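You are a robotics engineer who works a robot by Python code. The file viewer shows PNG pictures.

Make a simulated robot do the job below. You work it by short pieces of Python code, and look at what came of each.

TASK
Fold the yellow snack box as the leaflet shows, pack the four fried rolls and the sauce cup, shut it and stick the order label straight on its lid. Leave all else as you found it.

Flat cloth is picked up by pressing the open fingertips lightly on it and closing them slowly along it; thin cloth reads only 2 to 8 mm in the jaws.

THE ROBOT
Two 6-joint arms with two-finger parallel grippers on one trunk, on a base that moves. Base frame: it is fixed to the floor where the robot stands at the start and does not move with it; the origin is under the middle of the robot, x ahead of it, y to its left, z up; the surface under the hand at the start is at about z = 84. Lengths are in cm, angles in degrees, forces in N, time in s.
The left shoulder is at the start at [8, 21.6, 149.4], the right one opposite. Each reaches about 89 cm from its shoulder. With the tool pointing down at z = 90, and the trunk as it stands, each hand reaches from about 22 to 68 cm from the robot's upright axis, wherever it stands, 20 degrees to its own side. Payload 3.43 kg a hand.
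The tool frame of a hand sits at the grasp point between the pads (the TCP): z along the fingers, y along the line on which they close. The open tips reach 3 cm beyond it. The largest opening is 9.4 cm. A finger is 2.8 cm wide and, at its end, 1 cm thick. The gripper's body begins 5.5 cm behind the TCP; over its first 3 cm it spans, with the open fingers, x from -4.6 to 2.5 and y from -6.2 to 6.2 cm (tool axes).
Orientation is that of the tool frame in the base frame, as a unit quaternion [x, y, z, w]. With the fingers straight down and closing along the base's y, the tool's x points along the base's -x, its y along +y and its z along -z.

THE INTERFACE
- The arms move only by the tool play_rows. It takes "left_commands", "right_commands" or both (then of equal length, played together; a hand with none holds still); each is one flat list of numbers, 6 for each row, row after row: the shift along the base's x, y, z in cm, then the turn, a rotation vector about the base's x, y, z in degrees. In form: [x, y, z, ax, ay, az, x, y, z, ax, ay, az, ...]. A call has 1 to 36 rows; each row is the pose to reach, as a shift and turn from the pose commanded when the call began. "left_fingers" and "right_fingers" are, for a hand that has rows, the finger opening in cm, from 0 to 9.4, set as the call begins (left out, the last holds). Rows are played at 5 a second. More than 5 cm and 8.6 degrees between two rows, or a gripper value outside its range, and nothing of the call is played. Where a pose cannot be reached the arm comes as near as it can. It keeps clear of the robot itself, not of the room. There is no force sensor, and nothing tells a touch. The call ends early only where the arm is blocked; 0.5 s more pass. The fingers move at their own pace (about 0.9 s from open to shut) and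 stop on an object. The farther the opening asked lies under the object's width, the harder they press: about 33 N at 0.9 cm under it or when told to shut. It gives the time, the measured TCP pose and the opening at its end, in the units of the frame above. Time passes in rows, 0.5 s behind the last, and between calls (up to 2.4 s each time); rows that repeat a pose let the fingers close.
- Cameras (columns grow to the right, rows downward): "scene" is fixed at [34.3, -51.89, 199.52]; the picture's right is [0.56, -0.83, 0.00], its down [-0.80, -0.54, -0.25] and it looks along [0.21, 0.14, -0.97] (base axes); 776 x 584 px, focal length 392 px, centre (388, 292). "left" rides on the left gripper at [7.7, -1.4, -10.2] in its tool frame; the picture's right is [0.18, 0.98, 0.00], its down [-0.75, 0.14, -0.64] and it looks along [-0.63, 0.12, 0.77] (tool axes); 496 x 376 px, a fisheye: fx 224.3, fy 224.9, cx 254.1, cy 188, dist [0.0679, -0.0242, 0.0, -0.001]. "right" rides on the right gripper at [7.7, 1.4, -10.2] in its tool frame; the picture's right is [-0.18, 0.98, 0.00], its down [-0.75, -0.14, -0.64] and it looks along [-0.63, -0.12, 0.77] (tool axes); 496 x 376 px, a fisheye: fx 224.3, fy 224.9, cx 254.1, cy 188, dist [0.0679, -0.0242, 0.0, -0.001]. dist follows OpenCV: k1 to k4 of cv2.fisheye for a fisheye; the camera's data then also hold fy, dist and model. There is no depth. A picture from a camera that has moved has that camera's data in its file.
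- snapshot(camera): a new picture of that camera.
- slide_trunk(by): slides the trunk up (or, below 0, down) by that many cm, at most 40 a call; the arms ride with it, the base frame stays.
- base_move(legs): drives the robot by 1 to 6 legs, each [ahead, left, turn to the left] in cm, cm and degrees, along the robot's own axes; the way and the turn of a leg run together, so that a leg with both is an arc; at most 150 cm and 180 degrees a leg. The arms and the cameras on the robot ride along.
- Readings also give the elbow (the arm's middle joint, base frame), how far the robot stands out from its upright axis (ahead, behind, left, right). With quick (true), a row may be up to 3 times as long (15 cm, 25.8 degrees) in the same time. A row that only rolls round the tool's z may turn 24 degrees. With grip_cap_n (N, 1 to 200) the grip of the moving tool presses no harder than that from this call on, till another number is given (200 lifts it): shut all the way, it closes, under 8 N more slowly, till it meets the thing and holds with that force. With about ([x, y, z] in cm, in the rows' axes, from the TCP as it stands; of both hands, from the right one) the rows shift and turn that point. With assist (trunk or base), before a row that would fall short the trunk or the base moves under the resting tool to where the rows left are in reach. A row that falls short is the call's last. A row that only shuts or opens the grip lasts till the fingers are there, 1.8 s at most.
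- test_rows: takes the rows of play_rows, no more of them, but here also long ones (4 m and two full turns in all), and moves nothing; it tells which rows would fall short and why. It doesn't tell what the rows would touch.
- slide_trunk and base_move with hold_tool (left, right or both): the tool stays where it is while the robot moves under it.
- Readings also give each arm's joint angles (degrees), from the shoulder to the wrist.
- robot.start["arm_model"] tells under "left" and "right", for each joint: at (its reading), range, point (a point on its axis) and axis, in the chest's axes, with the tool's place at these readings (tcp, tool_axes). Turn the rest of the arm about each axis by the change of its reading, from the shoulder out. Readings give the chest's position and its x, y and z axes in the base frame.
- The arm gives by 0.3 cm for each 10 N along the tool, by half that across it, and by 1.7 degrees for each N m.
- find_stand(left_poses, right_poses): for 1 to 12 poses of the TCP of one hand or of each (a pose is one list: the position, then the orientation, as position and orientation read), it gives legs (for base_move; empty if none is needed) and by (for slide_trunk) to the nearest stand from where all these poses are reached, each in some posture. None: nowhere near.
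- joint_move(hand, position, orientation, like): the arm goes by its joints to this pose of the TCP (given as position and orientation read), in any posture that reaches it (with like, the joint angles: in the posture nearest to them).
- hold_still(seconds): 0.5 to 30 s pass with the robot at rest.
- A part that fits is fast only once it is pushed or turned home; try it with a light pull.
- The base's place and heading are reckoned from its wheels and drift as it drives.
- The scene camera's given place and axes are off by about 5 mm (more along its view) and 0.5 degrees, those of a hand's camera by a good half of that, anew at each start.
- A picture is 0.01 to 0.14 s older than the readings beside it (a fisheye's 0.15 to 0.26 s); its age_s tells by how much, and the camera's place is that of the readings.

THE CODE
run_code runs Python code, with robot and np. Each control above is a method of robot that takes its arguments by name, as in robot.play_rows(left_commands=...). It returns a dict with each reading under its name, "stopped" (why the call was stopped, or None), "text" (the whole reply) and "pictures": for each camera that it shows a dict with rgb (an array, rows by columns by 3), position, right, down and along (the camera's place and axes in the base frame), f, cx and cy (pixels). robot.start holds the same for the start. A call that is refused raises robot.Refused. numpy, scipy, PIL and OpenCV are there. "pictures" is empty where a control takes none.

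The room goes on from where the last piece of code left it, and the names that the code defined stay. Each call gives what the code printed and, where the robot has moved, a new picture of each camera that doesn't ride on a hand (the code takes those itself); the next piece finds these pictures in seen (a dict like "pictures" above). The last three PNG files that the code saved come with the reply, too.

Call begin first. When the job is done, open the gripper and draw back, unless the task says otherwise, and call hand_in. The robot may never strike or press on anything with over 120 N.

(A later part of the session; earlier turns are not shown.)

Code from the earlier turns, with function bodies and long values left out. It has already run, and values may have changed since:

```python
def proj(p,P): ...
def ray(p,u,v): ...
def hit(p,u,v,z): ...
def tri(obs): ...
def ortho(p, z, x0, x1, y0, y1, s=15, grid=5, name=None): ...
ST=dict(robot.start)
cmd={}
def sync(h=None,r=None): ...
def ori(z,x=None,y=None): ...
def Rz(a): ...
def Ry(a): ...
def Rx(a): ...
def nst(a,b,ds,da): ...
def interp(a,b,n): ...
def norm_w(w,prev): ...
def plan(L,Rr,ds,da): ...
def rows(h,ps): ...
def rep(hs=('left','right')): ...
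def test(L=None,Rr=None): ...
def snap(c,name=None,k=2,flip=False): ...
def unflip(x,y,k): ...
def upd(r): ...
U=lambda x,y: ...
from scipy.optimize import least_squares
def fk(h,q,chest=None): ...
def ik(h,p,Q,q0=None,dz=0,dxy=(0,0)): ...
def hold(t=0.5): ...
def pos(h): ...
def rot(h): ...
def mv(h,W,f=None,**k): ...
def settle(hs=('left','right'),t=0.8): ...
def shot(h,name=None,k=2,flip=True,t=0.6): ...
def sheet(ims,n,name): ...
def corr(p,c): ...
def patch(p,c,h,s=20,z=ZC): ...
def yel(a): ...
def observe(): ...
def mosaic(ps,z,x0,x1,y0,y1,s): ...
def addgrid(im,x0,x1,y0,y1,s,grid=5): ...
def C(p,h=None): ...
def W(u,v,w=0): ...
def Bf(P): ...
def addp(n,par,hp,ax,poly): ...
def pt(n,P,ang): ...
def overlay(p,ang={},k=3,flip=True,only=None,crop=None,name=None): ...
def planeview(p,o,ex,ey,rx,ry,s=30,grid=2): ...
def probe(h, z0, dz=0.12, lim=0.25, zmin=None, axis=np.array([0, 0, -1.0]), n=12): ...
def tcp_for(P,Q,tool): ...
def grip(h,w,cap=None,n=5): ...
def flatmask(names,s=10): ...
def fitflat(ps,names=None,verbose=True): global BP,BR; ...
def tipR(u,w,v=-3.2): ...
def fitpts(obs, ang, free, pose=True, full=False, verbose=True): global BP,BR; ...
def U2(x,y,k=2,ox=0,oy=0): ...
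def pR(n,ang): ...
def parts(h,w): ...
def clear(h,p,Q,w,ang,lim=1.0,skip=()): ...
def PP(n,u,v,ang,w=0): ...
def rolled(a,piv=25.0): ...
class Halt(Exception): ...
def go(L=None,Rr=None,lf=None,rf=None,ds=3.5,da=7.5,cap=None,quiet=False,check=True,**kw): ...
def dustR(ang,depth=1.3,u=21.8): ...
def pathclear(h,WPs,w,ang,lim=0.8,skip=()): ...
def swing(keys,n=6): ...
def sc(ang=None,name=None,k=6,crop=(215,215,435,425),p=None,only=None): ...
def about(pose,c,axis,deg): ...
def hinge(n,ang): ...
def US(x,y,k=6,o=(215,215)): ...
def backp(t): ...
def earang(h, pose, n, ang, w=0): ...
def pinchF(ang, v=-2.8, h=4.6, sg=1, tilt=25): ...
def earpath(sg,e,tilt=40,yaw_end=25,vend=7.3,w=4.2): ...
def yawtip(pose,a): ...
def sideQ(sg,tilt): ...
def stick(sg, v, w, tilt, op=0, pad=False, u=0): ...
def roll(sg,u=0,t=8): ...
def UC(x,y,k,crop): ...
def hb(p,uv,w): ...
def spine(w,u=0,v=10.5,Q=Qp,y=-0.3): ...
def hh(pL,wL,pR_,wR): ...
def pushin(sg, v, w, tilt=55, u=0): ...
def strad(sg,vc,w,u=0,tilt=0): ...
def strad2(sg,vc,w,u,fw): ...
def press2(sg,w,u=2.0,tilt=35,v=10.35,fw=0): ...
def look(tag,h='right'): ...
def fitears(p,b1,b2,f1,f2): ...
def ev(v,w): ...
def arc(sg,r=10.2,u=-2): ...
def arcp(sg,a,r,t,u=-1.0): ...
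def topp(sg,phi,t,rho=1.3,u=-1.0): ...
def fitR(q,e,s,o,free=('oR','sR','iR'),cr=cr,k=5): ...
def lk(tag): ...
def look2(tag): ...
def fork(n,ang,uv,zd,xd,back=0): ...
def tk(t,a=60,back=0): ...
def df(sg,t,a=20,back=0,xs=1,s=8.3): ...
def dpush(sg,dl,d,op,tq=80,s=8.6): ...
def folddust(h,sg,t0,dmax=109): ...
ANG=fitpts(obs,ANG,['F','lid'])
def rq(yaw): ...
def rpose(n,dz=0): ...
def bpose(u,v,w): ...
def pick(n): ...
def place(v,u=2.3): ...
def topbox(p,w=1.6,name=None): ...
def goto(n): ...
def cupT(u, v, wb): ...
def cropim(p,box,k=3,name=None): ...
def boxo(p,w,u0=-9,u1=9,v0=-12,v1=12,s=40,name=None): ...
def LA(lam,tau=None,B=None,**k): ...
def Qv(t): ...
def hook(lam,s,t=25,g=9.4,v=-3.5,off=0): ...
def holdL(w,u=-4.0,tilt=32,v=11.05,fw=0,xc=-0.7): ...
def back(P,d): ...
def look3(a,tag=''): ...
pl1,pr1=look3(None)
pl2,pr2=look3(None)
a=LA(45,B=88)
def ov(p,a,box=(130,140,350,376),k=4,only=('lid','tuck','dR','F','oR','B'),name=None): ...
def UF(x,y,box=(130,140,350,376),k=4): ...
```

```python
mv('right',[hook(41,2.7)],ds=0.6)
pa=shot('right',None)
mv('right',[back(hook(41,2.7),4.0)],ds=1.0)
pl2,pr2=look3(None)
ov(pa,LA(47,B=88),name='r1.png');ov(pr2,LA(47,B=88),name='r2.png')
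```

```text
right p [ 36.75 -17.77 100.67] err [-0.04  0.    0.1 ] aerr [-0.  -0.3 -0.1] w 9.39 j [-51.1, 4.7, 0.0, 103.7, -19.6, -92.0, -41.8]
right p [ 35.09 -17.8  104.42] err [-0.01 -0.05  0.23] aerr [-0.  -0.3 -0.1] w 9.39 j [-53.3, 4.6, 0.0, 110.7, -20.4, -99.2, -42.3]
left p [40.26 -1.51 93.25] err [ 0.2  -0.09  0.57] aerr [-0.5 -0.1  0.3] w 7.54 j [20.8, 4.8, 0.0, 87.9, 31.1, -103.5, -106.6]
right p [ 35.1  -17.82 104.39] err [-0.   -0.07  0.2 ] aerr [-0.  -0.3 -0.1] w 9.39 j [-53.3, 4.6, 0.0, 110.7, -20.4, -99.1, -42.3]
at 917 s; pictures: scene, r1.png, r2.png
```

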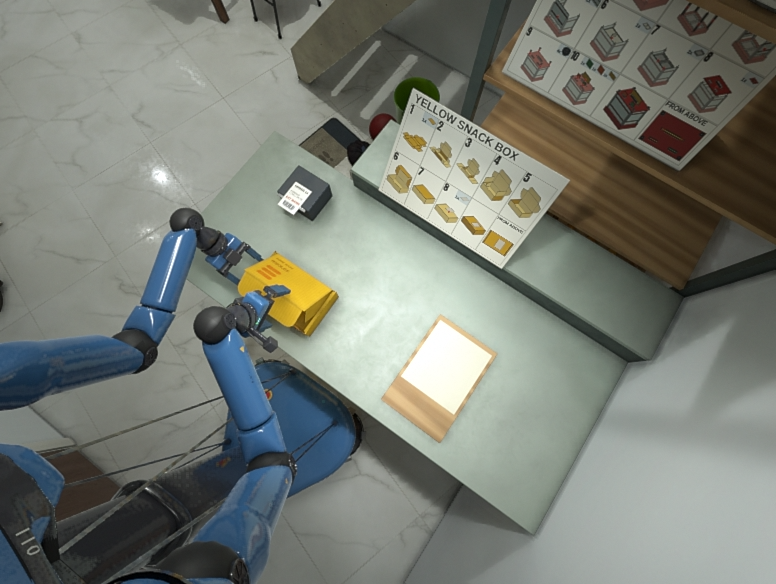

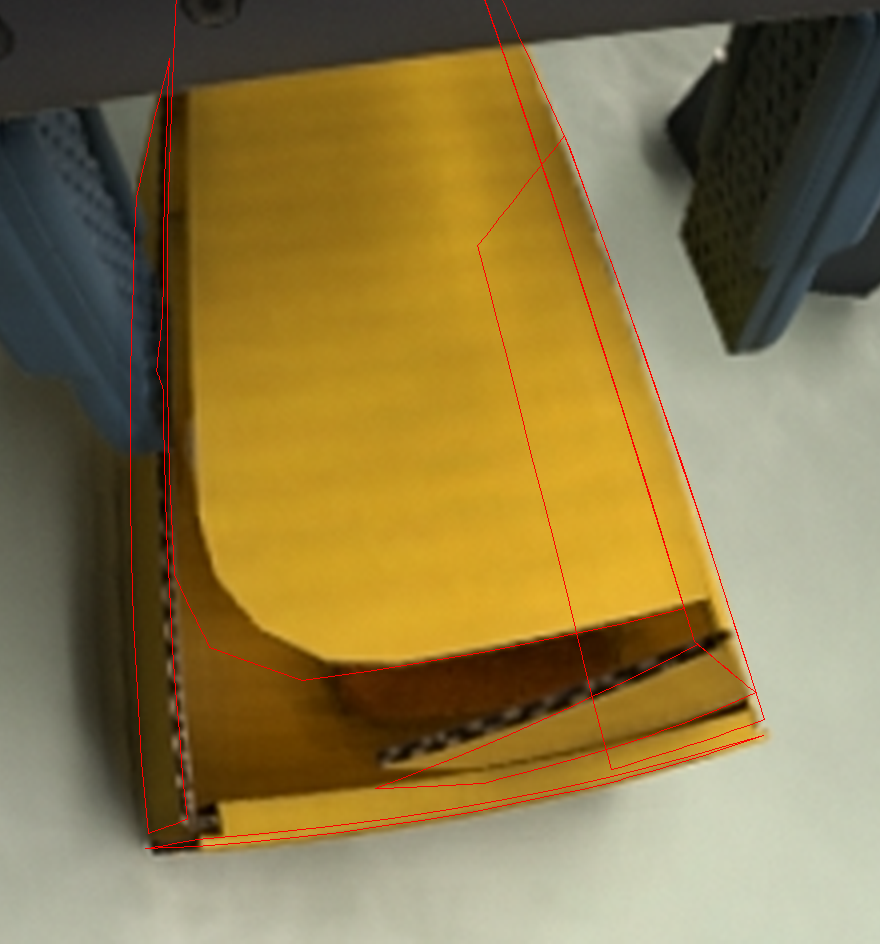

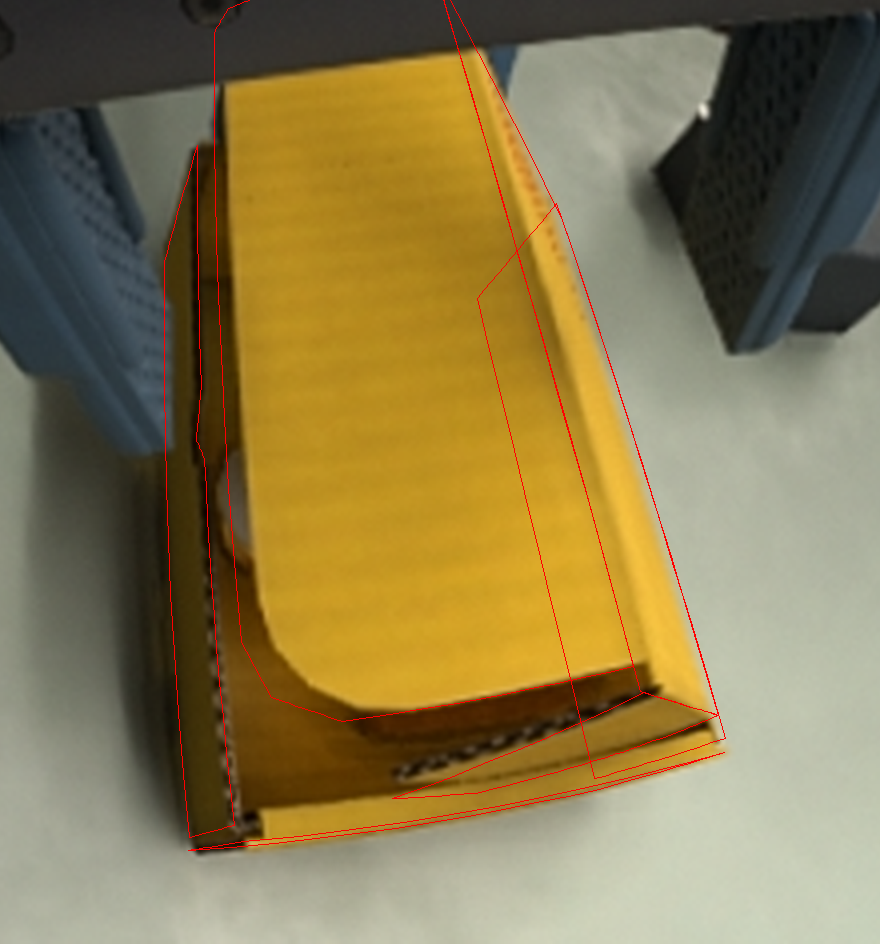

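```python
def lres(p,px,n,uu,a,w=0):
    P=pt(n,np.stack([np.full(60,uu),np.linspace(-11,11,60),np.full(60,w)],1),a);q=proj(C(p),P)
    i=np.argmin(np.linalg.norm(q[:-1]-px,axis=1));d=q[i+1]-q[i];d/=np.linalg.norm(d);e=px-q[i]
    return d[0]*e[1]-d[1]*e[0]
obs=[(pr2,0,'e',(224,85)),(pr2,0,'e',(238,330)),(pr2,0,'e',(256,590)),(pr2,0,'r',(472,50)),(pr2,0,'r',(560,350)),(pr2,0,'r',(648,662)),
(pa,0,'e',(190,92)),(pa,0,'e',(193,320)),(pa,0,'e',(200,520)),(pa,0,'r',(710,598)),
(pr1,1,'e',(246,82)),(pr1,1,'e',(262,350)),(pr1,1,'e',(288,600)),(pr1,1,'r',(500,45)),(pr1,1,'r',(595,340)),(pr1,1,'r',(685,615)),
(pr2,0,'h',(712,715)),(pr2,0,'h',(600,350)),(pa,0,'h',(747,700))]
def f(x):
    B0,l0,B1,l1,tau,L=x;r=[]
    for p,k,t,xy in obs:
        a=LA((l0,l1)[k],tau,(B0,B1)[k])
        n,uu={'e':('tuck',28+L),'r':('tuck',28.0),'h':('lid',14.1)}[t]
        r.append(lres(p,UF(*xy),n,uu,a,-0.1))
    return np.r_[r,(B1-88)*0.1,(l1-80)*0.1]
s=least_squares(f,[88,46,88,80,66,6.3]);print(s.x.round(2),s.fun.round(1))
```

```text
[91.73 44.38 97.31 76.03 76.5   6.31] [-0.9  0.2 -0.2  0.4 -0.3 -0.7 -0.2  0.5  0.3  0.5 -0.2 -0.3  0.3  0.4
 -0.6  0.3  0.3  0.3 -0.6  0.9 -0.4]
at 917 s; pictures: none, as the robot has not moved
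```

```python
P0=back(hook(41,2.7),4.0)
P1=(P0[0]+np.array([0,-17,0]),P0[1]);P2=(P0[0]+np.array([2,-19,-4.5]),P0[1])
pathclear('right',[P1,P2],9.4,LA(46,70,88),1.0)
mv('right',[P1,P2],ds=2.5)
ps1=shot('right',None)
ov(ps1,LA(46,70,88),box=(110,130,330,310),k=5,name='r1.png')
sc(LA(46,70,88),'s1.png',k=7,crop=(215,205,365,345),only=['F','lid','tuck'])
```

```text
right clear: {}
right p [ 37.04 -36.78  99.48] err [-0.06 -0.03 -0.21] aerr [ 0.1 -0.3 -0. ] w 9.39 j [-23.7, -13.9, 0.0, 120.7, -10.1, -83.7, -66.7]
at 920 s; pictures: scene, r1.png, s1.png
```

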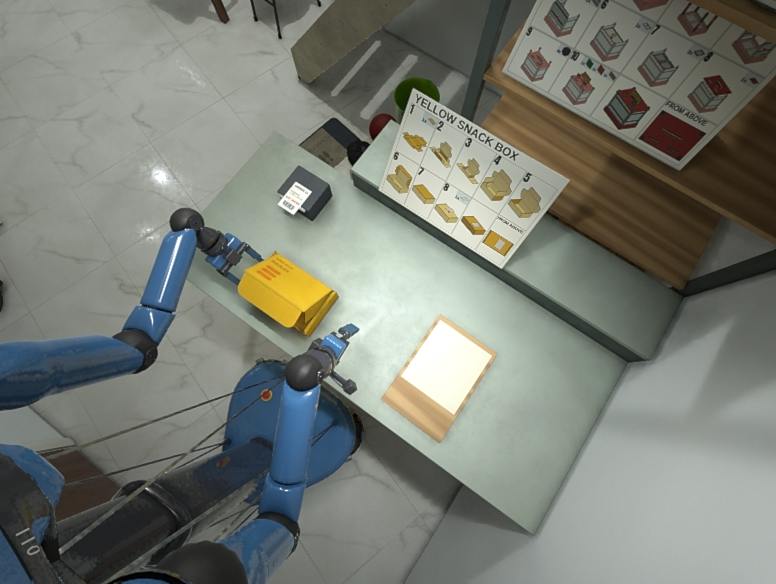

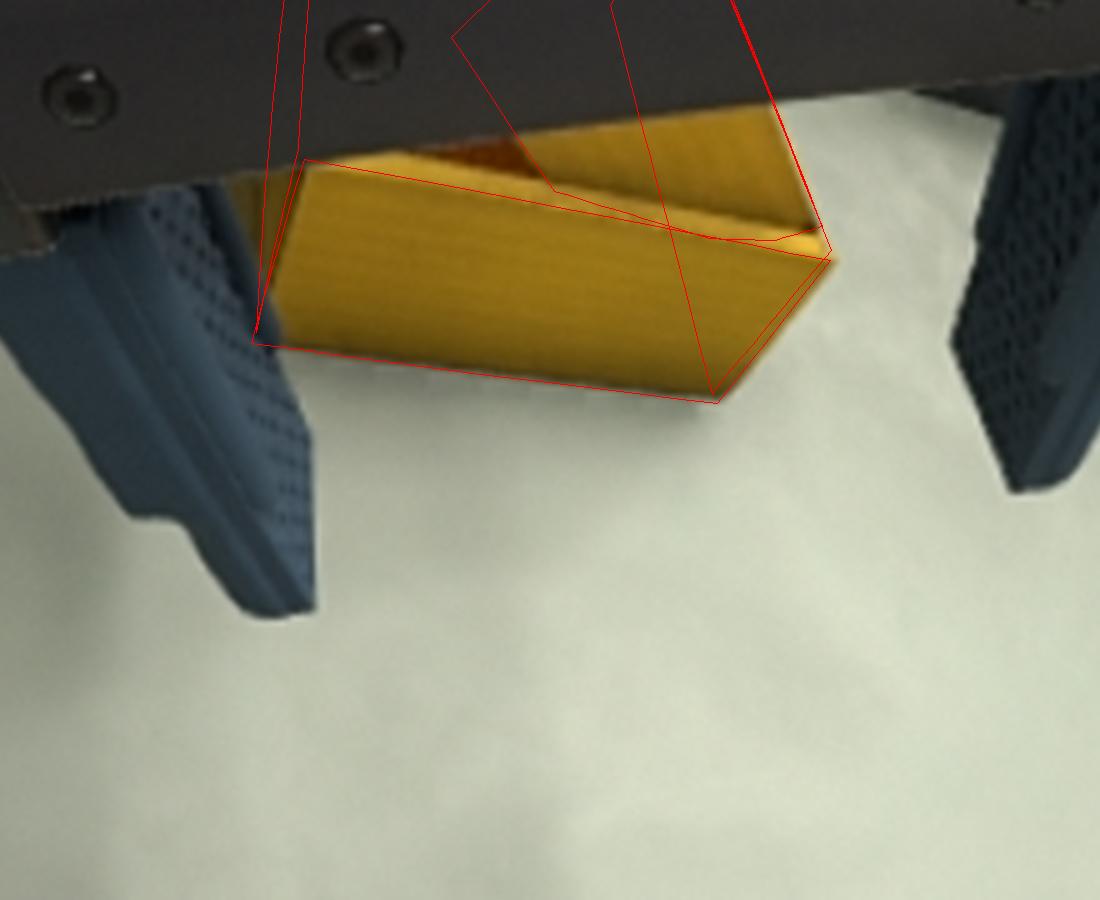

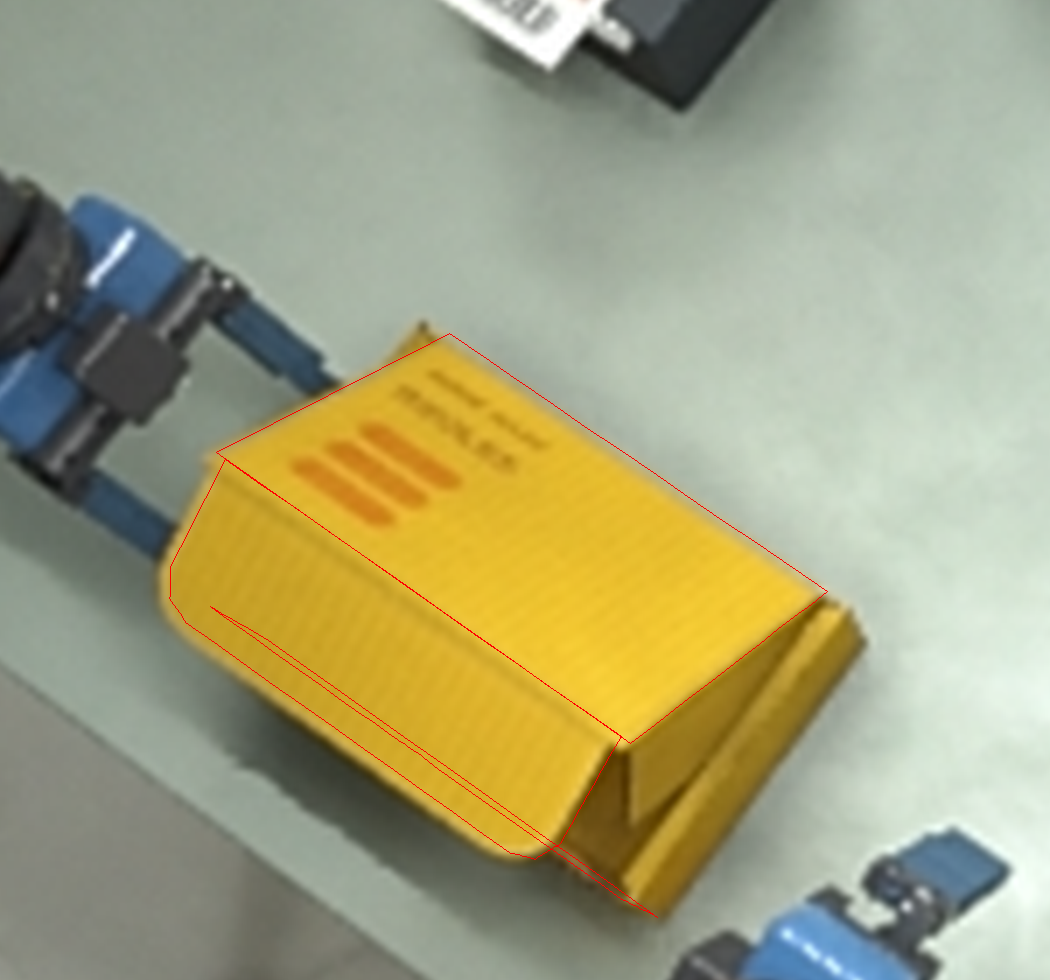

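```python
PS=(W(-3,-21,18),Rx(42)*Qv(12))
pathclear('right',[PS],9.4,LA(46,70,88),1.5)
mv('right',[PS],ds=2.5)
ps1=shot('right',None)
ov(ps1,LA(47,69,88),box=(130,130,350,320),k=5,name='r1.png')
```

```text
right clear: {}
right p [ 38.58 -35.36 102.28] err [-0.03 -0.07  0.17] aerr [ 0.2 -0.2 -0.3] w 9.39 j [2.9, -8.3, 0.0, 114.0, 41.6, -91.2, -80.8]
at 922 s; pictures: scene, r1.png
```

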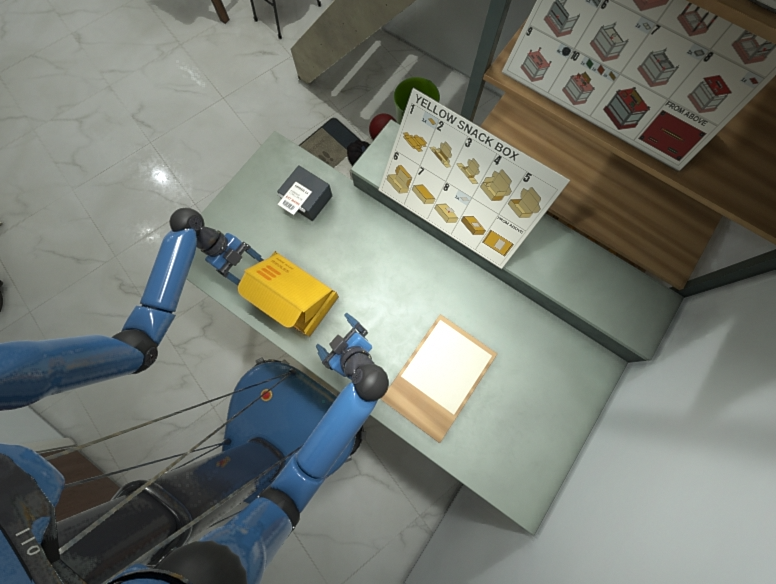

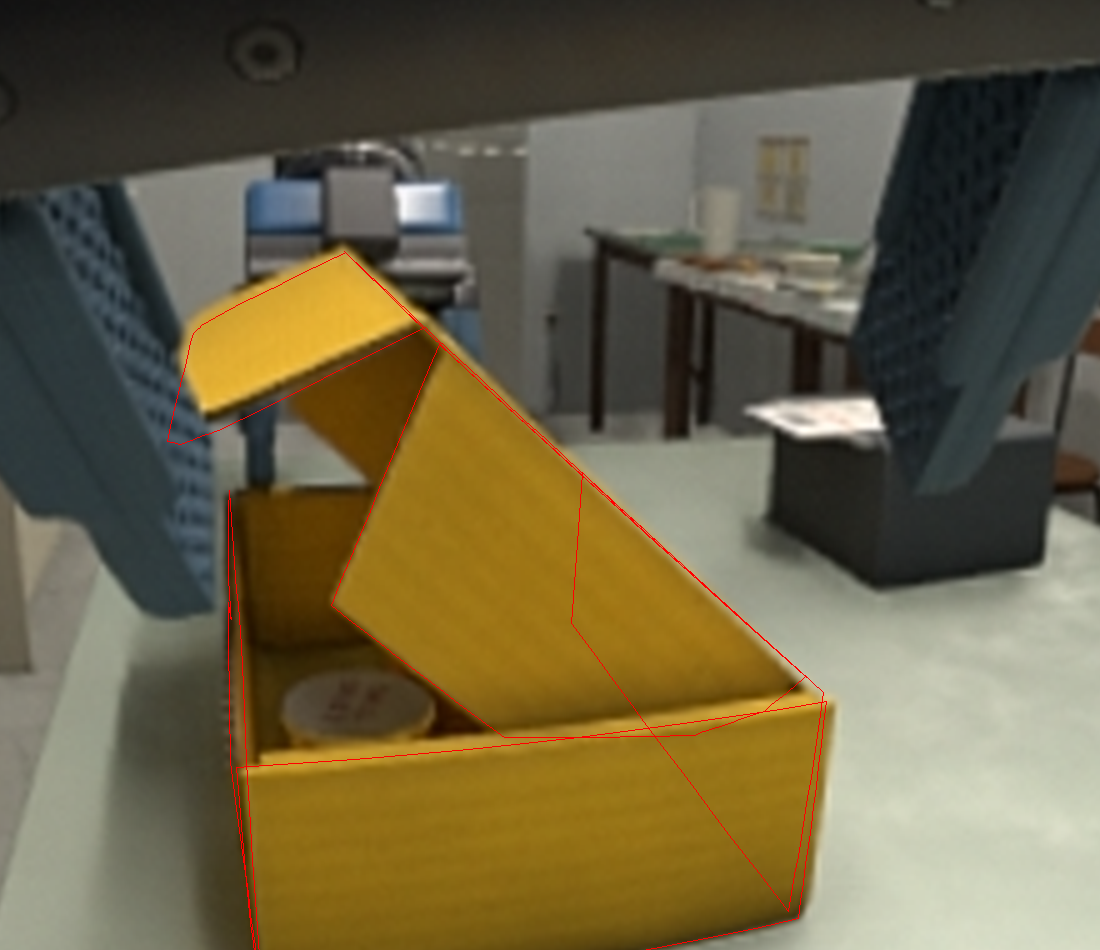

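```python
ANG.update(LA(47,67,88));ANG['dL']=87;ANG['dR']=87
G=7.0
def tk(lam,tau,t,s=4.1,v=0.0,B=87,off=0,g=G):
    a=LA(lam,tau,B);Q=Qv(t)
    return (tcp_for(PP('tuck',28+s,v,a,w=-0.2-off),Q,[0,g/2,3.0]),Q)
SEQ=[(47,67,15,88),(51,69.5,16,88),(55,73,17,88),(58.5,82,19,87.5),(59.5,92,21,87),(60.5,102,23,87),(65,102.5,24,87),(70,102,25,87)]
HLnow=(pos('left'),rot('left'))
for v in (0,-2):
    print(v,test(None,[(W(-4,-18,22),Qv(20)),tk(47,67,15,v=v,off=3.5)]+[tk(l,ta,t,B=B,v=v) for l,ta,t,B in SEQ])['text'])
for l,ta,t,B in SEQ:
    P=tk(l,ta,t,B=B);a=LA(l,ta,B)
    print(l,ta,P[0].round(1),'tip',Bf(PP('tuck',34.3,0,a,w=-0.2)).round(2),clear('right',*P,G,a,1.0),hh(HLnow,7.5,P,G))
pathclear('right',[(W(-4,-18,22),Qv(20)),tk(47,67,15,off=3.5)],G,ANG,1.5)
```

```text
every row is in reach
0 every row is in reach
every row is in reach
-2 every row is in reach
47 67 [ 37.8 -14.3 102.9] tip [-8.61  0.   14.05] ['tip+/tuck 0.1'] (np.float64(10.4), 'lump/tip-')
51 69.5 [ 37.3 -14.3 101.7] tip [-8.94  0.   12.67] ['tip+/tuck 0.1'] (np.float64(9.9), 'lump/lump')
55 73 [ 37.  -14.3 100.6] tip [-9.08  0.   11.2 ] ['tip+/tuck 0.1'] (np.float64(9.4), 'lump/lump')
58.5 82 [ 37.  -14.3  99.3] tip [-8.56 -0.    9.47] ['tip+/tuck 0.1'] (np.float64(8.7), 'lump/lump')
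59.5 92 [ 37.4 -14.3  98.7] tip [-7.64  0.    8.55] ['tip+/tuck 0.1'] (np.float64(8.4), 'lump/lump')
60.5 102 [ 37.9 -14.3  98.2] tip [-6.67 -0.    7.84] ['tip+/tuck 0.1'] (np.float64(8.1), 'lump/lump')
65 102.5 [ 37.6 -14.3  97.1] tip [-6.64 -0.    6.71] ['tip+/tuck 0.1'] (np.float64(7.8), 'lump/lump')
70 102 [ 37.4 -14.3  96. ] tip [-6.62  0.    5.48] ['tip+/F 0.3', 'tip-/lid 0.8', 'tip+/tuck 0.1'] (np.float64(7.5), 'lump/lump')
right clear: {}
at 922 s; pictures: scene
```

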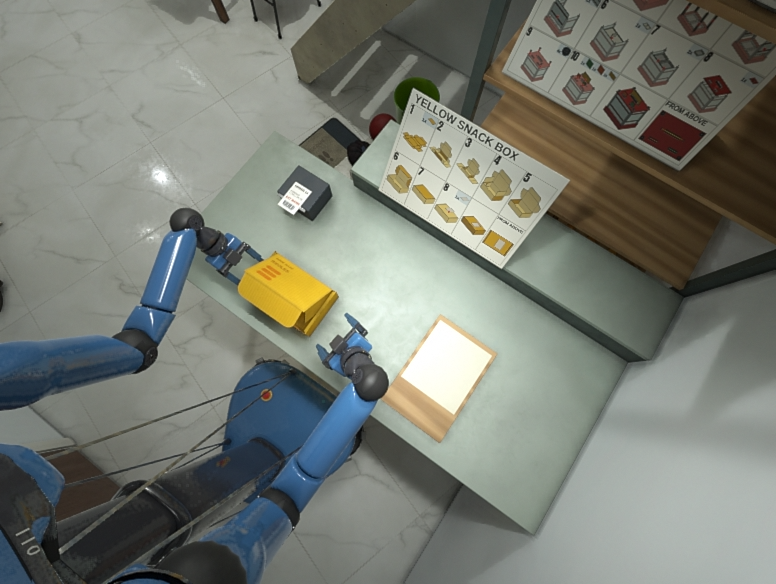

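```python
V=-2
mv('right',[(W(-4,-18,22),Qv(20)),tk(47,67,15,v=V,off=3.5)],f=G)
mv('right',[tk(47,67,15,v=V,off=0.3)],ds=1.0)
pa=shot('right',None)
mv('right',[tk(l,ta,t,B=B,v=V) for l,ta,t,B in SEQ[:4]],ds=0.4)
pb=shot('right',None)
sheet([ov(pa,LA(47,67,88),box=(130,140,350,376),k=3),ov(pb,LA(58.5,82,87.5),box=(130,140,350,376),k=3)],2,'r1.png')
pl=shot('left',None,t=0);ov(pl,LA(58.5,82,87.5),box=(110,120,370,320),k=4,only=('lid','tuck','dL','F','oL'),name='l1.png');rep()
```

```text
right p [ 36.5  -16.22 106.12] err [-0.01  0.05  0.07] aerr [-0.2 -0.2  0.2] w 6.98 j [-49.1, 12.7, 0.0, 106.0, -12.4, -108.4, -45.3]
right p [ 37.71 -16.32 103.2 ] err [-0.1  -0.04  0.08] aerr [-0.1 -0.1  0.1] w 6.98 j [-47.8, 12.3, 0.0, 101.0, -11.7, -102.9, -45.4]
right p [ 36.85 -16.26  99.39] err [-0.13  0.01  0.13] aerr [-0.3 -0.1  0. ] w 7.02 j [-50.0, 8.6, 0.0, 98.0, -14.8, -94.2, -42.2]
left p [40.27 -1.5  93.24] err [ 0.21 -0.08  0.56] aerr [-0.5 -0.1  0.3] w 7.54 j [20.8, 4.9, 0.0, 87.9, 31.0, -103.5, -106.7]
right p [ 36.85 -16.26  99.4 ] err [-0.13  0.01  0.14] aerr [-0.3 -0.1  0. ] w 7.02 j [-50.0, 8.5, 0.0, 98.0, -14.8, -94.2, -42.2]
at 930 s; pictures: scene, r1.png, l1.png
```

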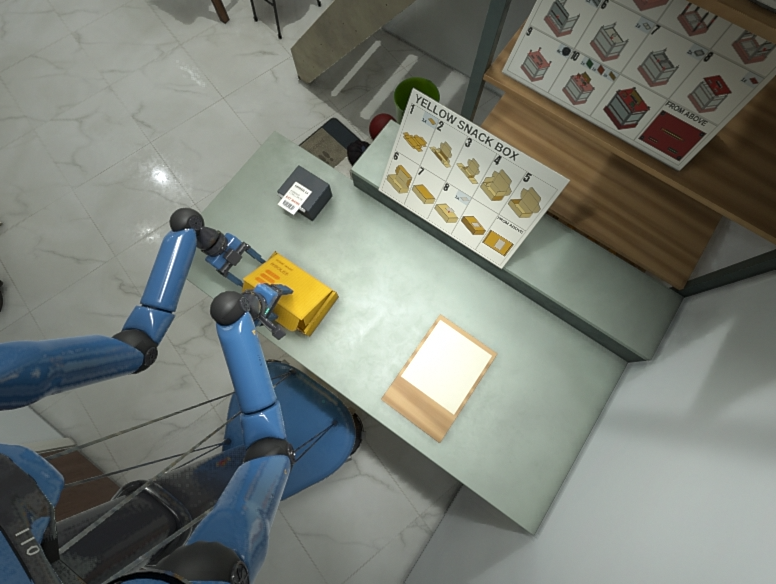

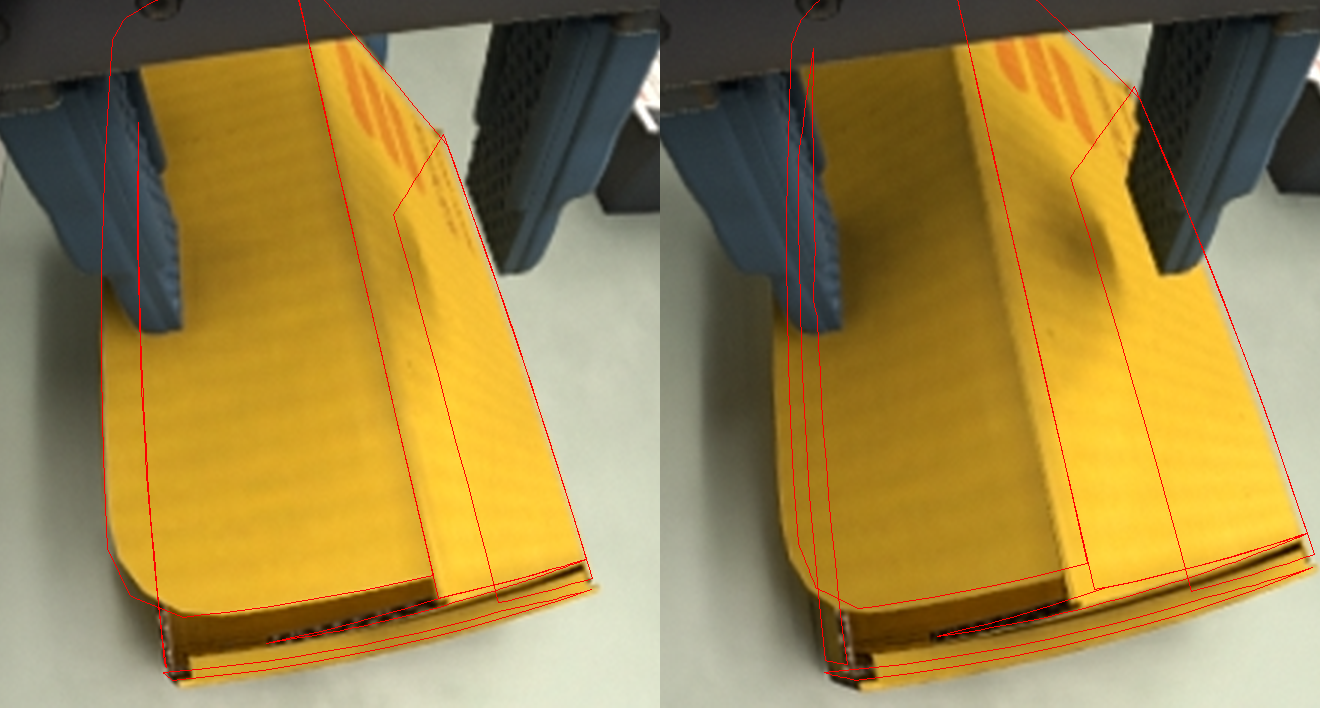

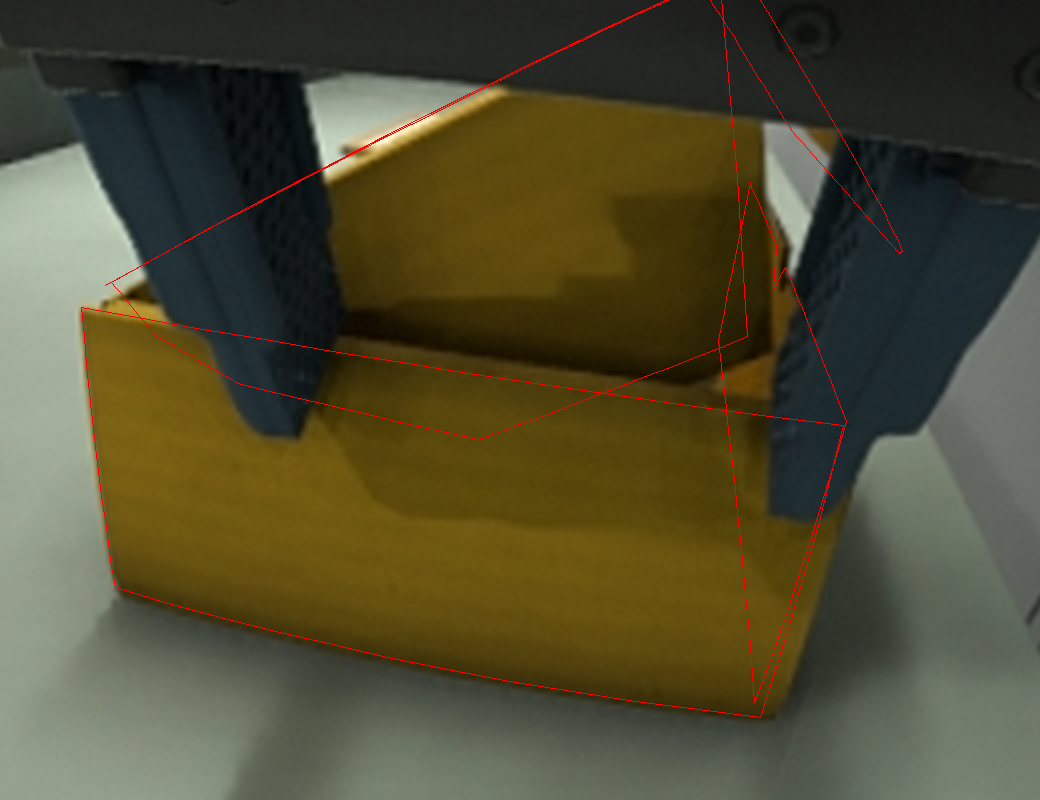

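```python
def lres2(p,px,n,A,Bp,a,w=0,sh=(0,0,0)):
    t=np.linspace(-0.3,1.3,80)[:,None];P=np.c_[np.array(A)*(1-t)+np.array(Bp)*t,np.full(80,w)]
    q=proj(C(p),pt(n,P,a)+np.array(sh))
    i=np.argmin(np.linalg.norm(q[:-1]-px,axis=1));d=q[i+1]-q[i];d/=np.linalg.norm(d);e=px-q[i]
    return d[0]*e[1]-d[1]*e[0]
LN={'edge':('tuck',(34.3,-9),(34.3,9)),'ridge':('tuck',(28,-9),(28,9)),'hinge':('lid',(14.1,-9),(14.1,9)),'lidL':('lid',(14.1,9.8),(28,9.8)),'lidR':('lid',(14.1,-9.8),(28,-9.8)),
'dLf':('dL',(25.6,15.65),(27.6,9.8)),'dRf':('dR',(25.6,-15.65),(27.6,-9.8)),'tkR':('tuck',(28,-9.35),(33,-9.35)),'tkL':('tuck',(28,9.35),(33,9.35))}
def fitlid(obs,x0=(88,60,82),dz0=0):
    def f(x):
        a=LA(x[1],x[2],x[0]);r=[lres2(p,px,*LN[t],a,-0.1,(0,x[4],x[3])) for p,t,px in obs]
        return np.r_[r,x[3]*3,x[4]*3,(x[0]-88)*0.3]
    s=least_squares(f,[*x0,0,0],loss='soft_l1');x=s.x;a=LA(x[1],x[2],x[0])
    print('B,lam,tau,dz,dy',x.round(2),'res',s.fun.round(1))
    print('tip',(Bf(PP('tuck',34.3,0,a,w=-0.2))+[0,0,x[3]]).round(2),'ridge',(Bf(PP('tuck',28,0,a))+[0,0,x[3]]).round(2))
    tp=Bf(pos('right')+rot('right').apply([0,ST['right_grip_width']/2,3]));print('near finger',tp.round(2),'in tuck frame',pR('tuck',a).inv().apply(W(*tp)-PP('tuck',28,0,a)-[0,0,x[3]]).round(2))
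    return a
bR=(130,140,350,376);bL=(110,120,370,320)
r_=lambda x,y:UF(x-660,y,bR,3);l_=lambda x,y:UF(x,y,bL,4)
obs=[(pb,'edge',r_(772,350)),(pb,'edge',r_(780,520)),(pb,'ridge',r_(952,48)),(pb,'ridge',r_(1010,320)),(pb,'ridge',r_(1064,577)),(pb,'hinge',r_(1215,290)),(pb,'hinge',r_(1300,535)),
(pl,'lidL',l_(335,183)),(pl,'lidL',l_(505,92)),(pl,'dLf',l_(762,125)),(pl,'dLf',l_(772,350)),(pb,'tkR',r_(1060,577)),(pb,'tkR',r_(900,614))]
a=fitlid(obs)
```

```text
B,lam,tau,dz,dy [91.23 58.17 82.9  -0.11 -0.16] res [-0.3  0.2  0.1  0.6  0.2  1.4  0.5  1.9  0.9  1.3  0.1  0.7 -1.3 -0.3
 -0.5  1. ]
tip [-8.92 -0.    9.39] ridge [-4.81 -0.   14.16]
near finger [-7.29 -2.01 11.31] in tuck frame [ 3.79 -2.01 -0.14]
at 930 s; pictures: none, as the robot has not moved
```

```python
mv('right',[tk(l,ta,t,B=B,v=V) for l,ta,t,B in [(59,92,21,87),(60,101,23,87)]],ds=0.3)
pb=shot('right',None);pl=shot('left',None,t=0);rep()
a=LA(59.5,102,89)
ov(pb,a,k=4,name='r1.png');ov(pl,a,box=bL,k=4,only=('lid','tuck','dL','F','oL'),name='l1.png')
```

```text
right p [ 37.68 -16.27  98.4 ] err [-0.13  0.01  0.08] aerr [ 0.3 -0.  -0. ] w 7.06 j [-50.5, 7.7, 0.0, 96.6, -17.5, -89.4, -40.9]
left p [40.27 -1.5  93.24] err [ 0.21 -0.08  0.56] aerr [-0.5 -0.1  0.3] w 7.54 j [20.7, 4.9, 0.0, 87.9, 31.0, -103.5, -106.6]
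right p [ 37.68 -16.27  98.4 ] err [-0.13  0.01  0.08] aerr [ 0.3 -0.  -0. ] w 7.06 j [-50.5, 7.7, 0.0, 96.6, -17.5, -89.4, -40.9]
at 932 s; pictures: scene, r1.png, l1.png
```

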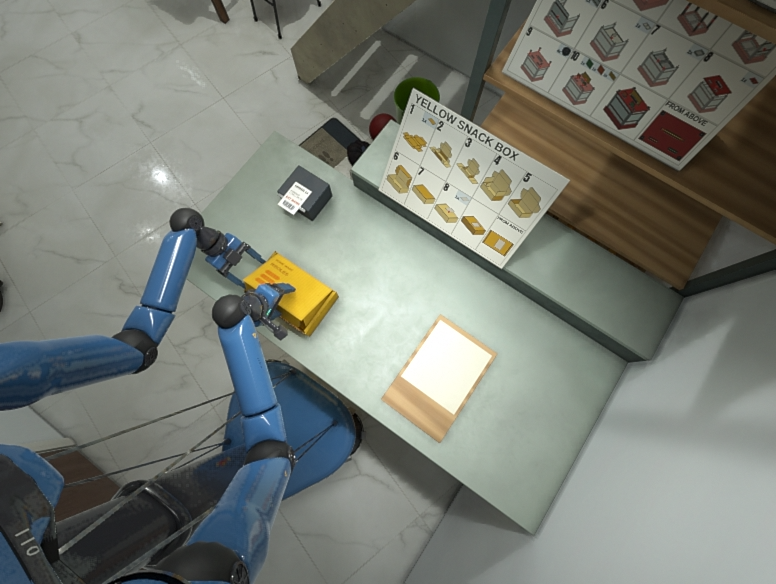

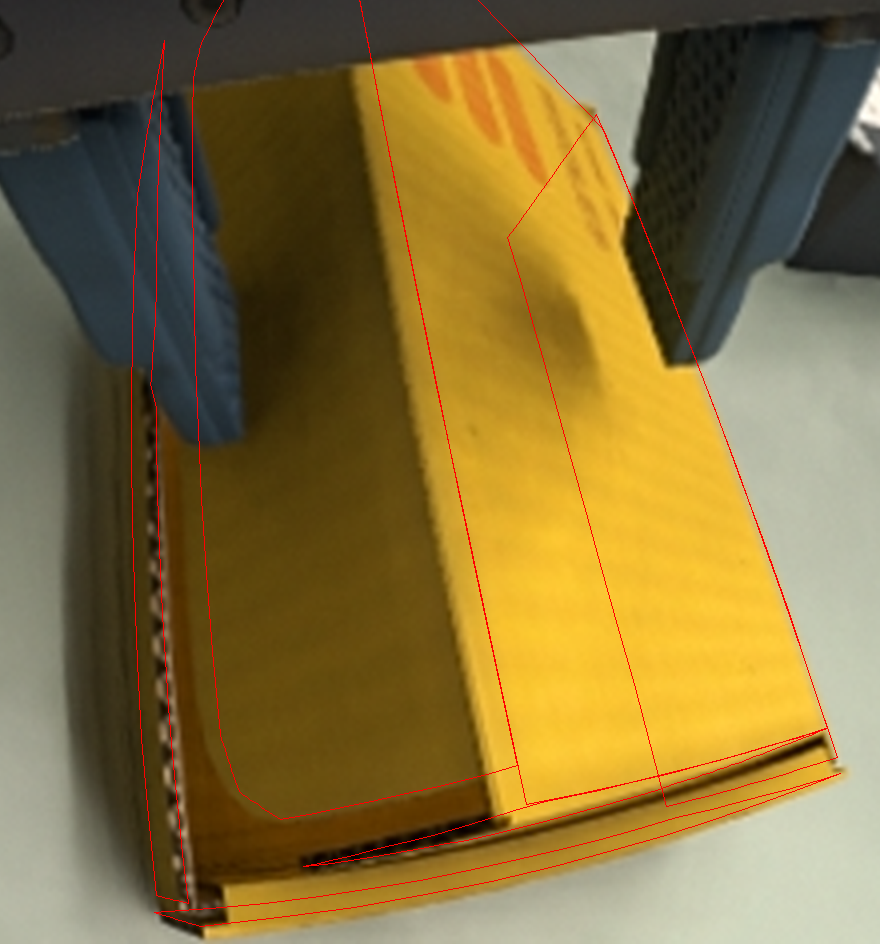

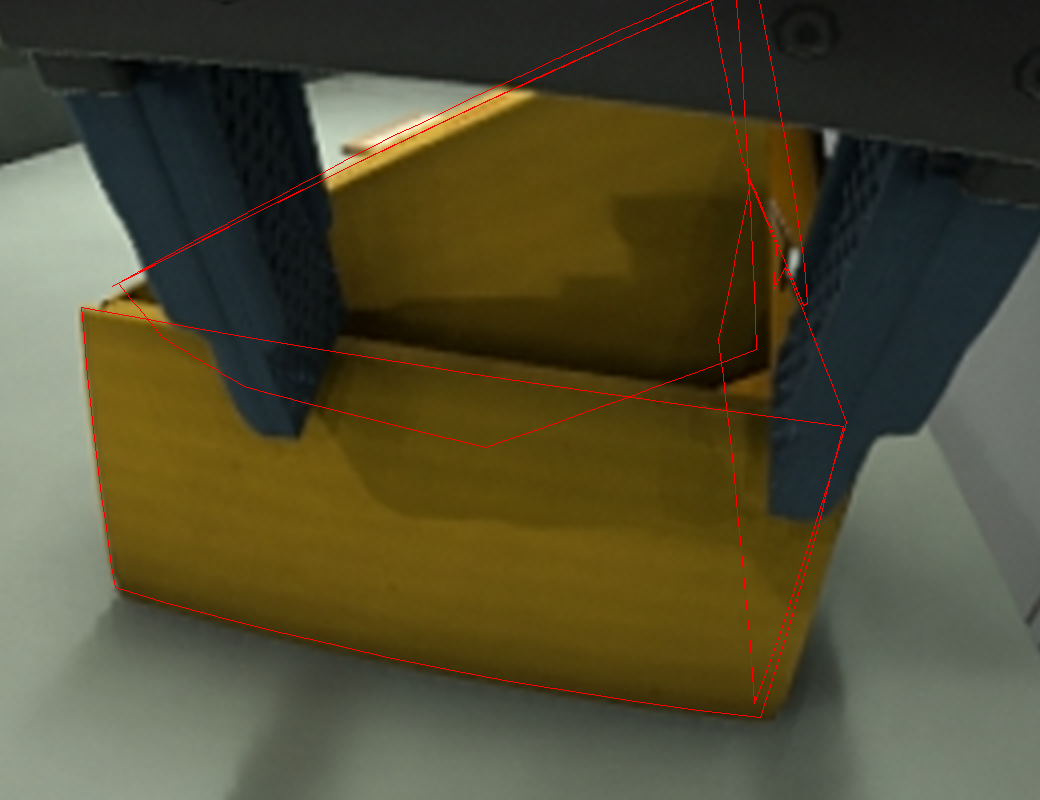

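```python
def nf(u,w,t,v=V,g=G): 
    Q=Qv(t);return (tcp_for(W(u,v,w),Q,[0,g/2,3.0]),Q)
print(Bf(cmd['right'][0]+cmd['right'][1].apply([0,G/2,3])),Bf(pos('right')+rot('right').apply([0,G/2,3])))
c0=Bf(cmd['right'][0]+cmd['right'][1].apply([0,G/2,3]))
mv('right',[nf(c0[0]-0.05,9.3,23.5),nf(c0[0]-0.15,8.5,24)],ds=0.25)
pb=shot('right',None);pl=shot('left',None,t=0);rep()
print(Bf(pos('right')+rot('right').apply([0,G/2,3])))
a=LA(66,103,91)
ov(pb,a,k=4,name='r1.png');ov(pl,a,box=bL,k=4,only=('lid','tuck','dL','F','oL'),name='l1.png')
```

```text
[-6.04795137 -2.         10.07896274] [-6.17996727 -1.96924188 10.16098993]
right p [ 37.45 -16.27  96.99] err [-0.14  0.01  0.22] aerr [ 0.1 -0.   0. ] w 7.05 j [-51.2, 6.8, 0.0, 94.8, -18.6, -86.3, -39.5]
left p [40.27 -1.5  93.24] err [ 0.21 -0.08  0.56] aerr [-0.5 -0.1  0.3] w 7.54 j [20.8, 4.9, 0.0, 87.9, 31.0, -103.5, -106.6]
right p [ 37.45 -16.27  96.98] err [-0.14  0.01  0.21] aerr [ 0.1 -0.   0. ] w 7.05 j [-51.2, 6.8, 0.0, 94.8, -18.6, -86.3, -39.5]
[-6.33741131 -1.98546272  8.70572015]
at 935 s; pictures: scene, r1.png, l1.png
```

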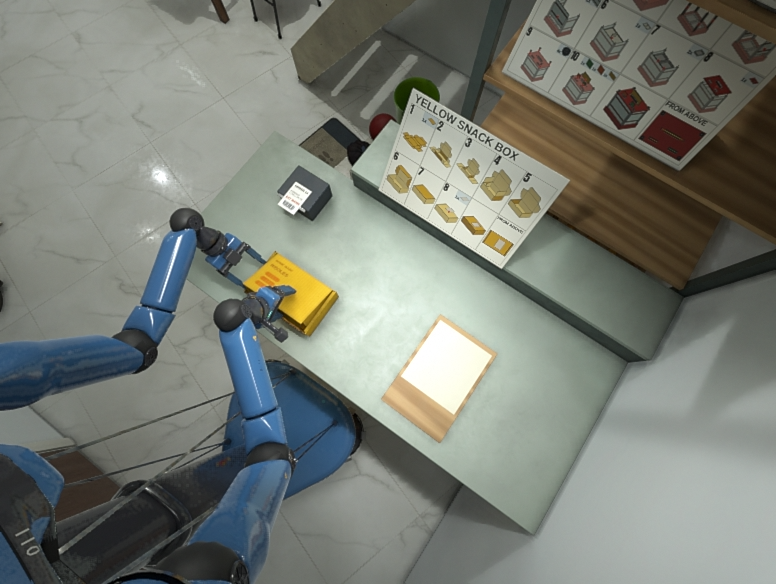

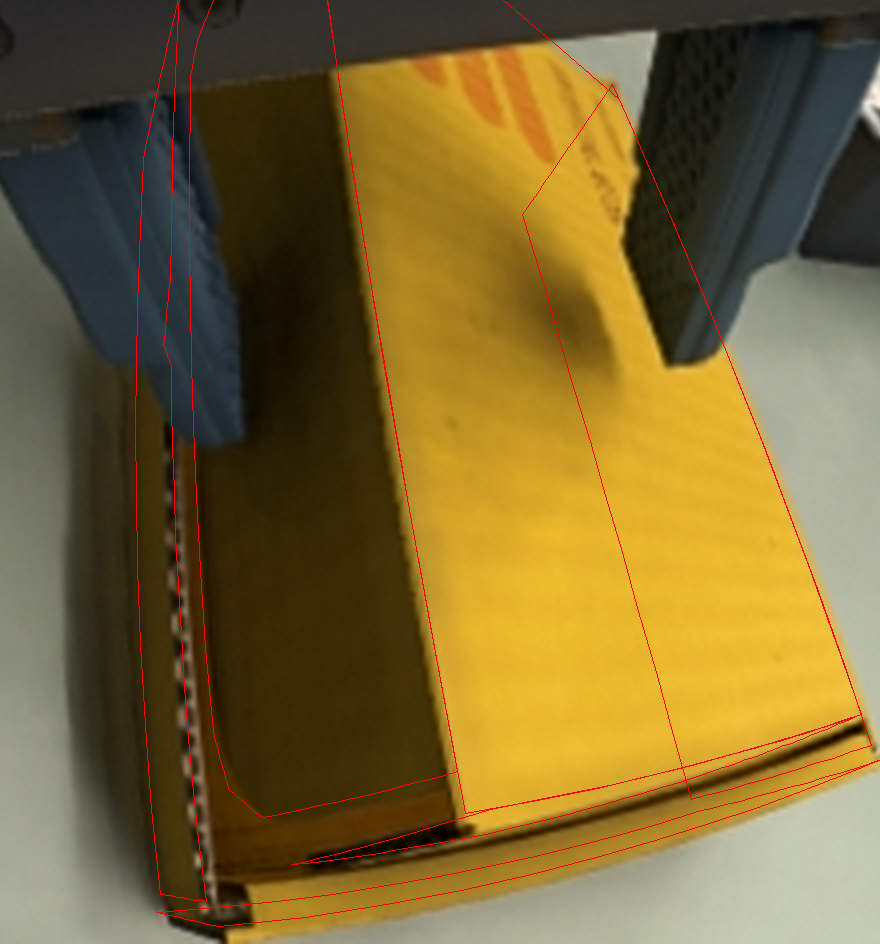

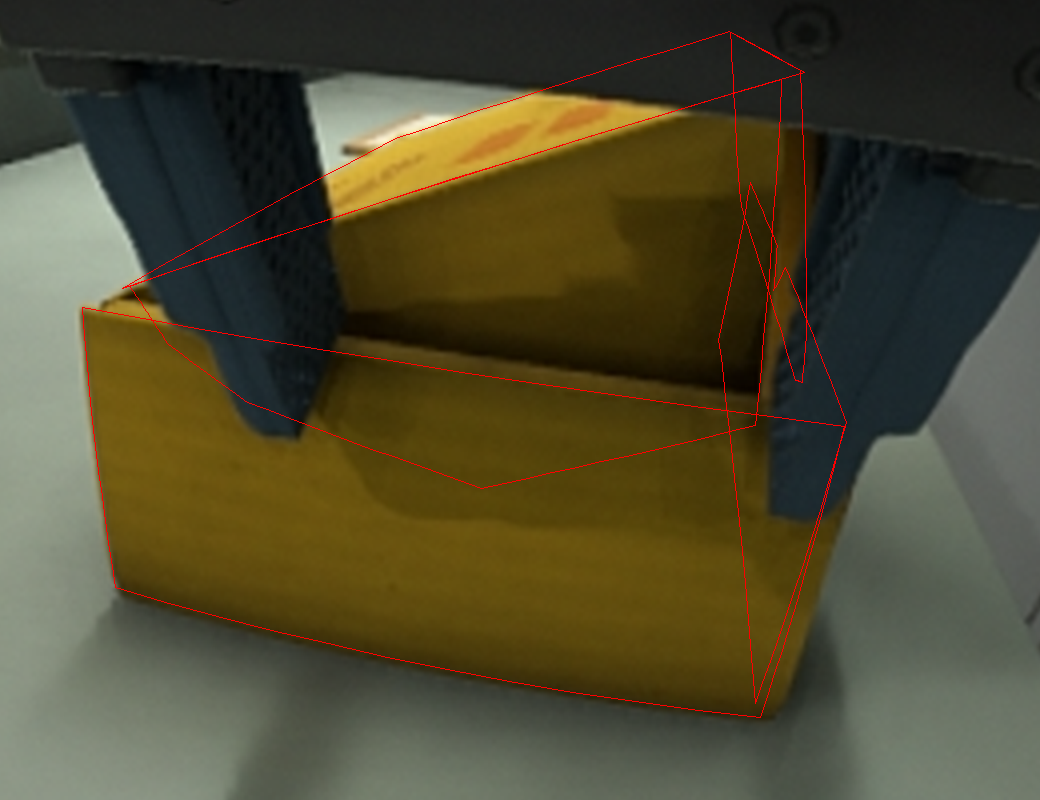

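```python
mv('right',[nf(-6.35,7.9,21),nf(-6.55,7.25,17)],ds=0.25,da=2)
pa=shot('right',None)
ft=Bf(cmd['right'][0]+cmd['right'][1].apply([0,-G/2,3]));print('far tip cmd',ft)
def ff(u,w,t,v=V,g=G): 
    Q=Qv(t);return (tcp_for(W(u,v,w),Q,[0,-g/2,3.0]),Q)
mv('right',[ff(ft[0]-1.0,ft[2]+0.25,20),ff(ft[0]-2.0,ft[2]+0.45,20),ff(ft[0]-3.2,ft[2]+0.55,20)],ds=0.4,da=2)
pb=shot('right',None);pl=shot('left',None,t=0);rep()
a=LA(74,97,90)
sheet([ov(pa,LA(71.5,101,91),k=3),ov(pb,a,box=(150,140,370,376),k=3)],2,'r1.png');ov(pl,a,box=bL,k=4,only=('lid','tuck','dL','F','oL'),name='l1.png')
```

```text
right p [ 37.65 -16.24  95.41] err [-0.08  0.04  0.16] aerr [ 0.  -0.2 -0.2] w 7.05 j [-48.4, 9.2, 0.0, 90.4, -12.9, -88.4, -41.7]
far tip cmd [ 0.14413329 -2.          9.29660193]
right p [ 34.4  -16.23  95.72] err [-0.04  0.02  0.14] aerr [ 0.  -0.6 -0.1] w 7.05 j [-53.4, 4.9, 0.0, 95.9, -16.4, -88.4, -37.1]
left p [40.27 -1.51 93.23] err [ 0.21 -0.09  0.55] aerr [-0.4 -0.   0.3] w 7.54 j [20.8, 4.8, 0.0, 87.9, 31.1, -103.5, -106.7]
right p [ 34.38 -16.24  95.68] err [-0.06  0.01  0.1 ] aerr [ 0.1 -0.5 -0. ] w 7.05 j [-53.4, 4.9, 0.0, 95.9, -16.4, -88.3, -37.1]
at 940 s; pictures: scene, r1.png, l1.png
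```

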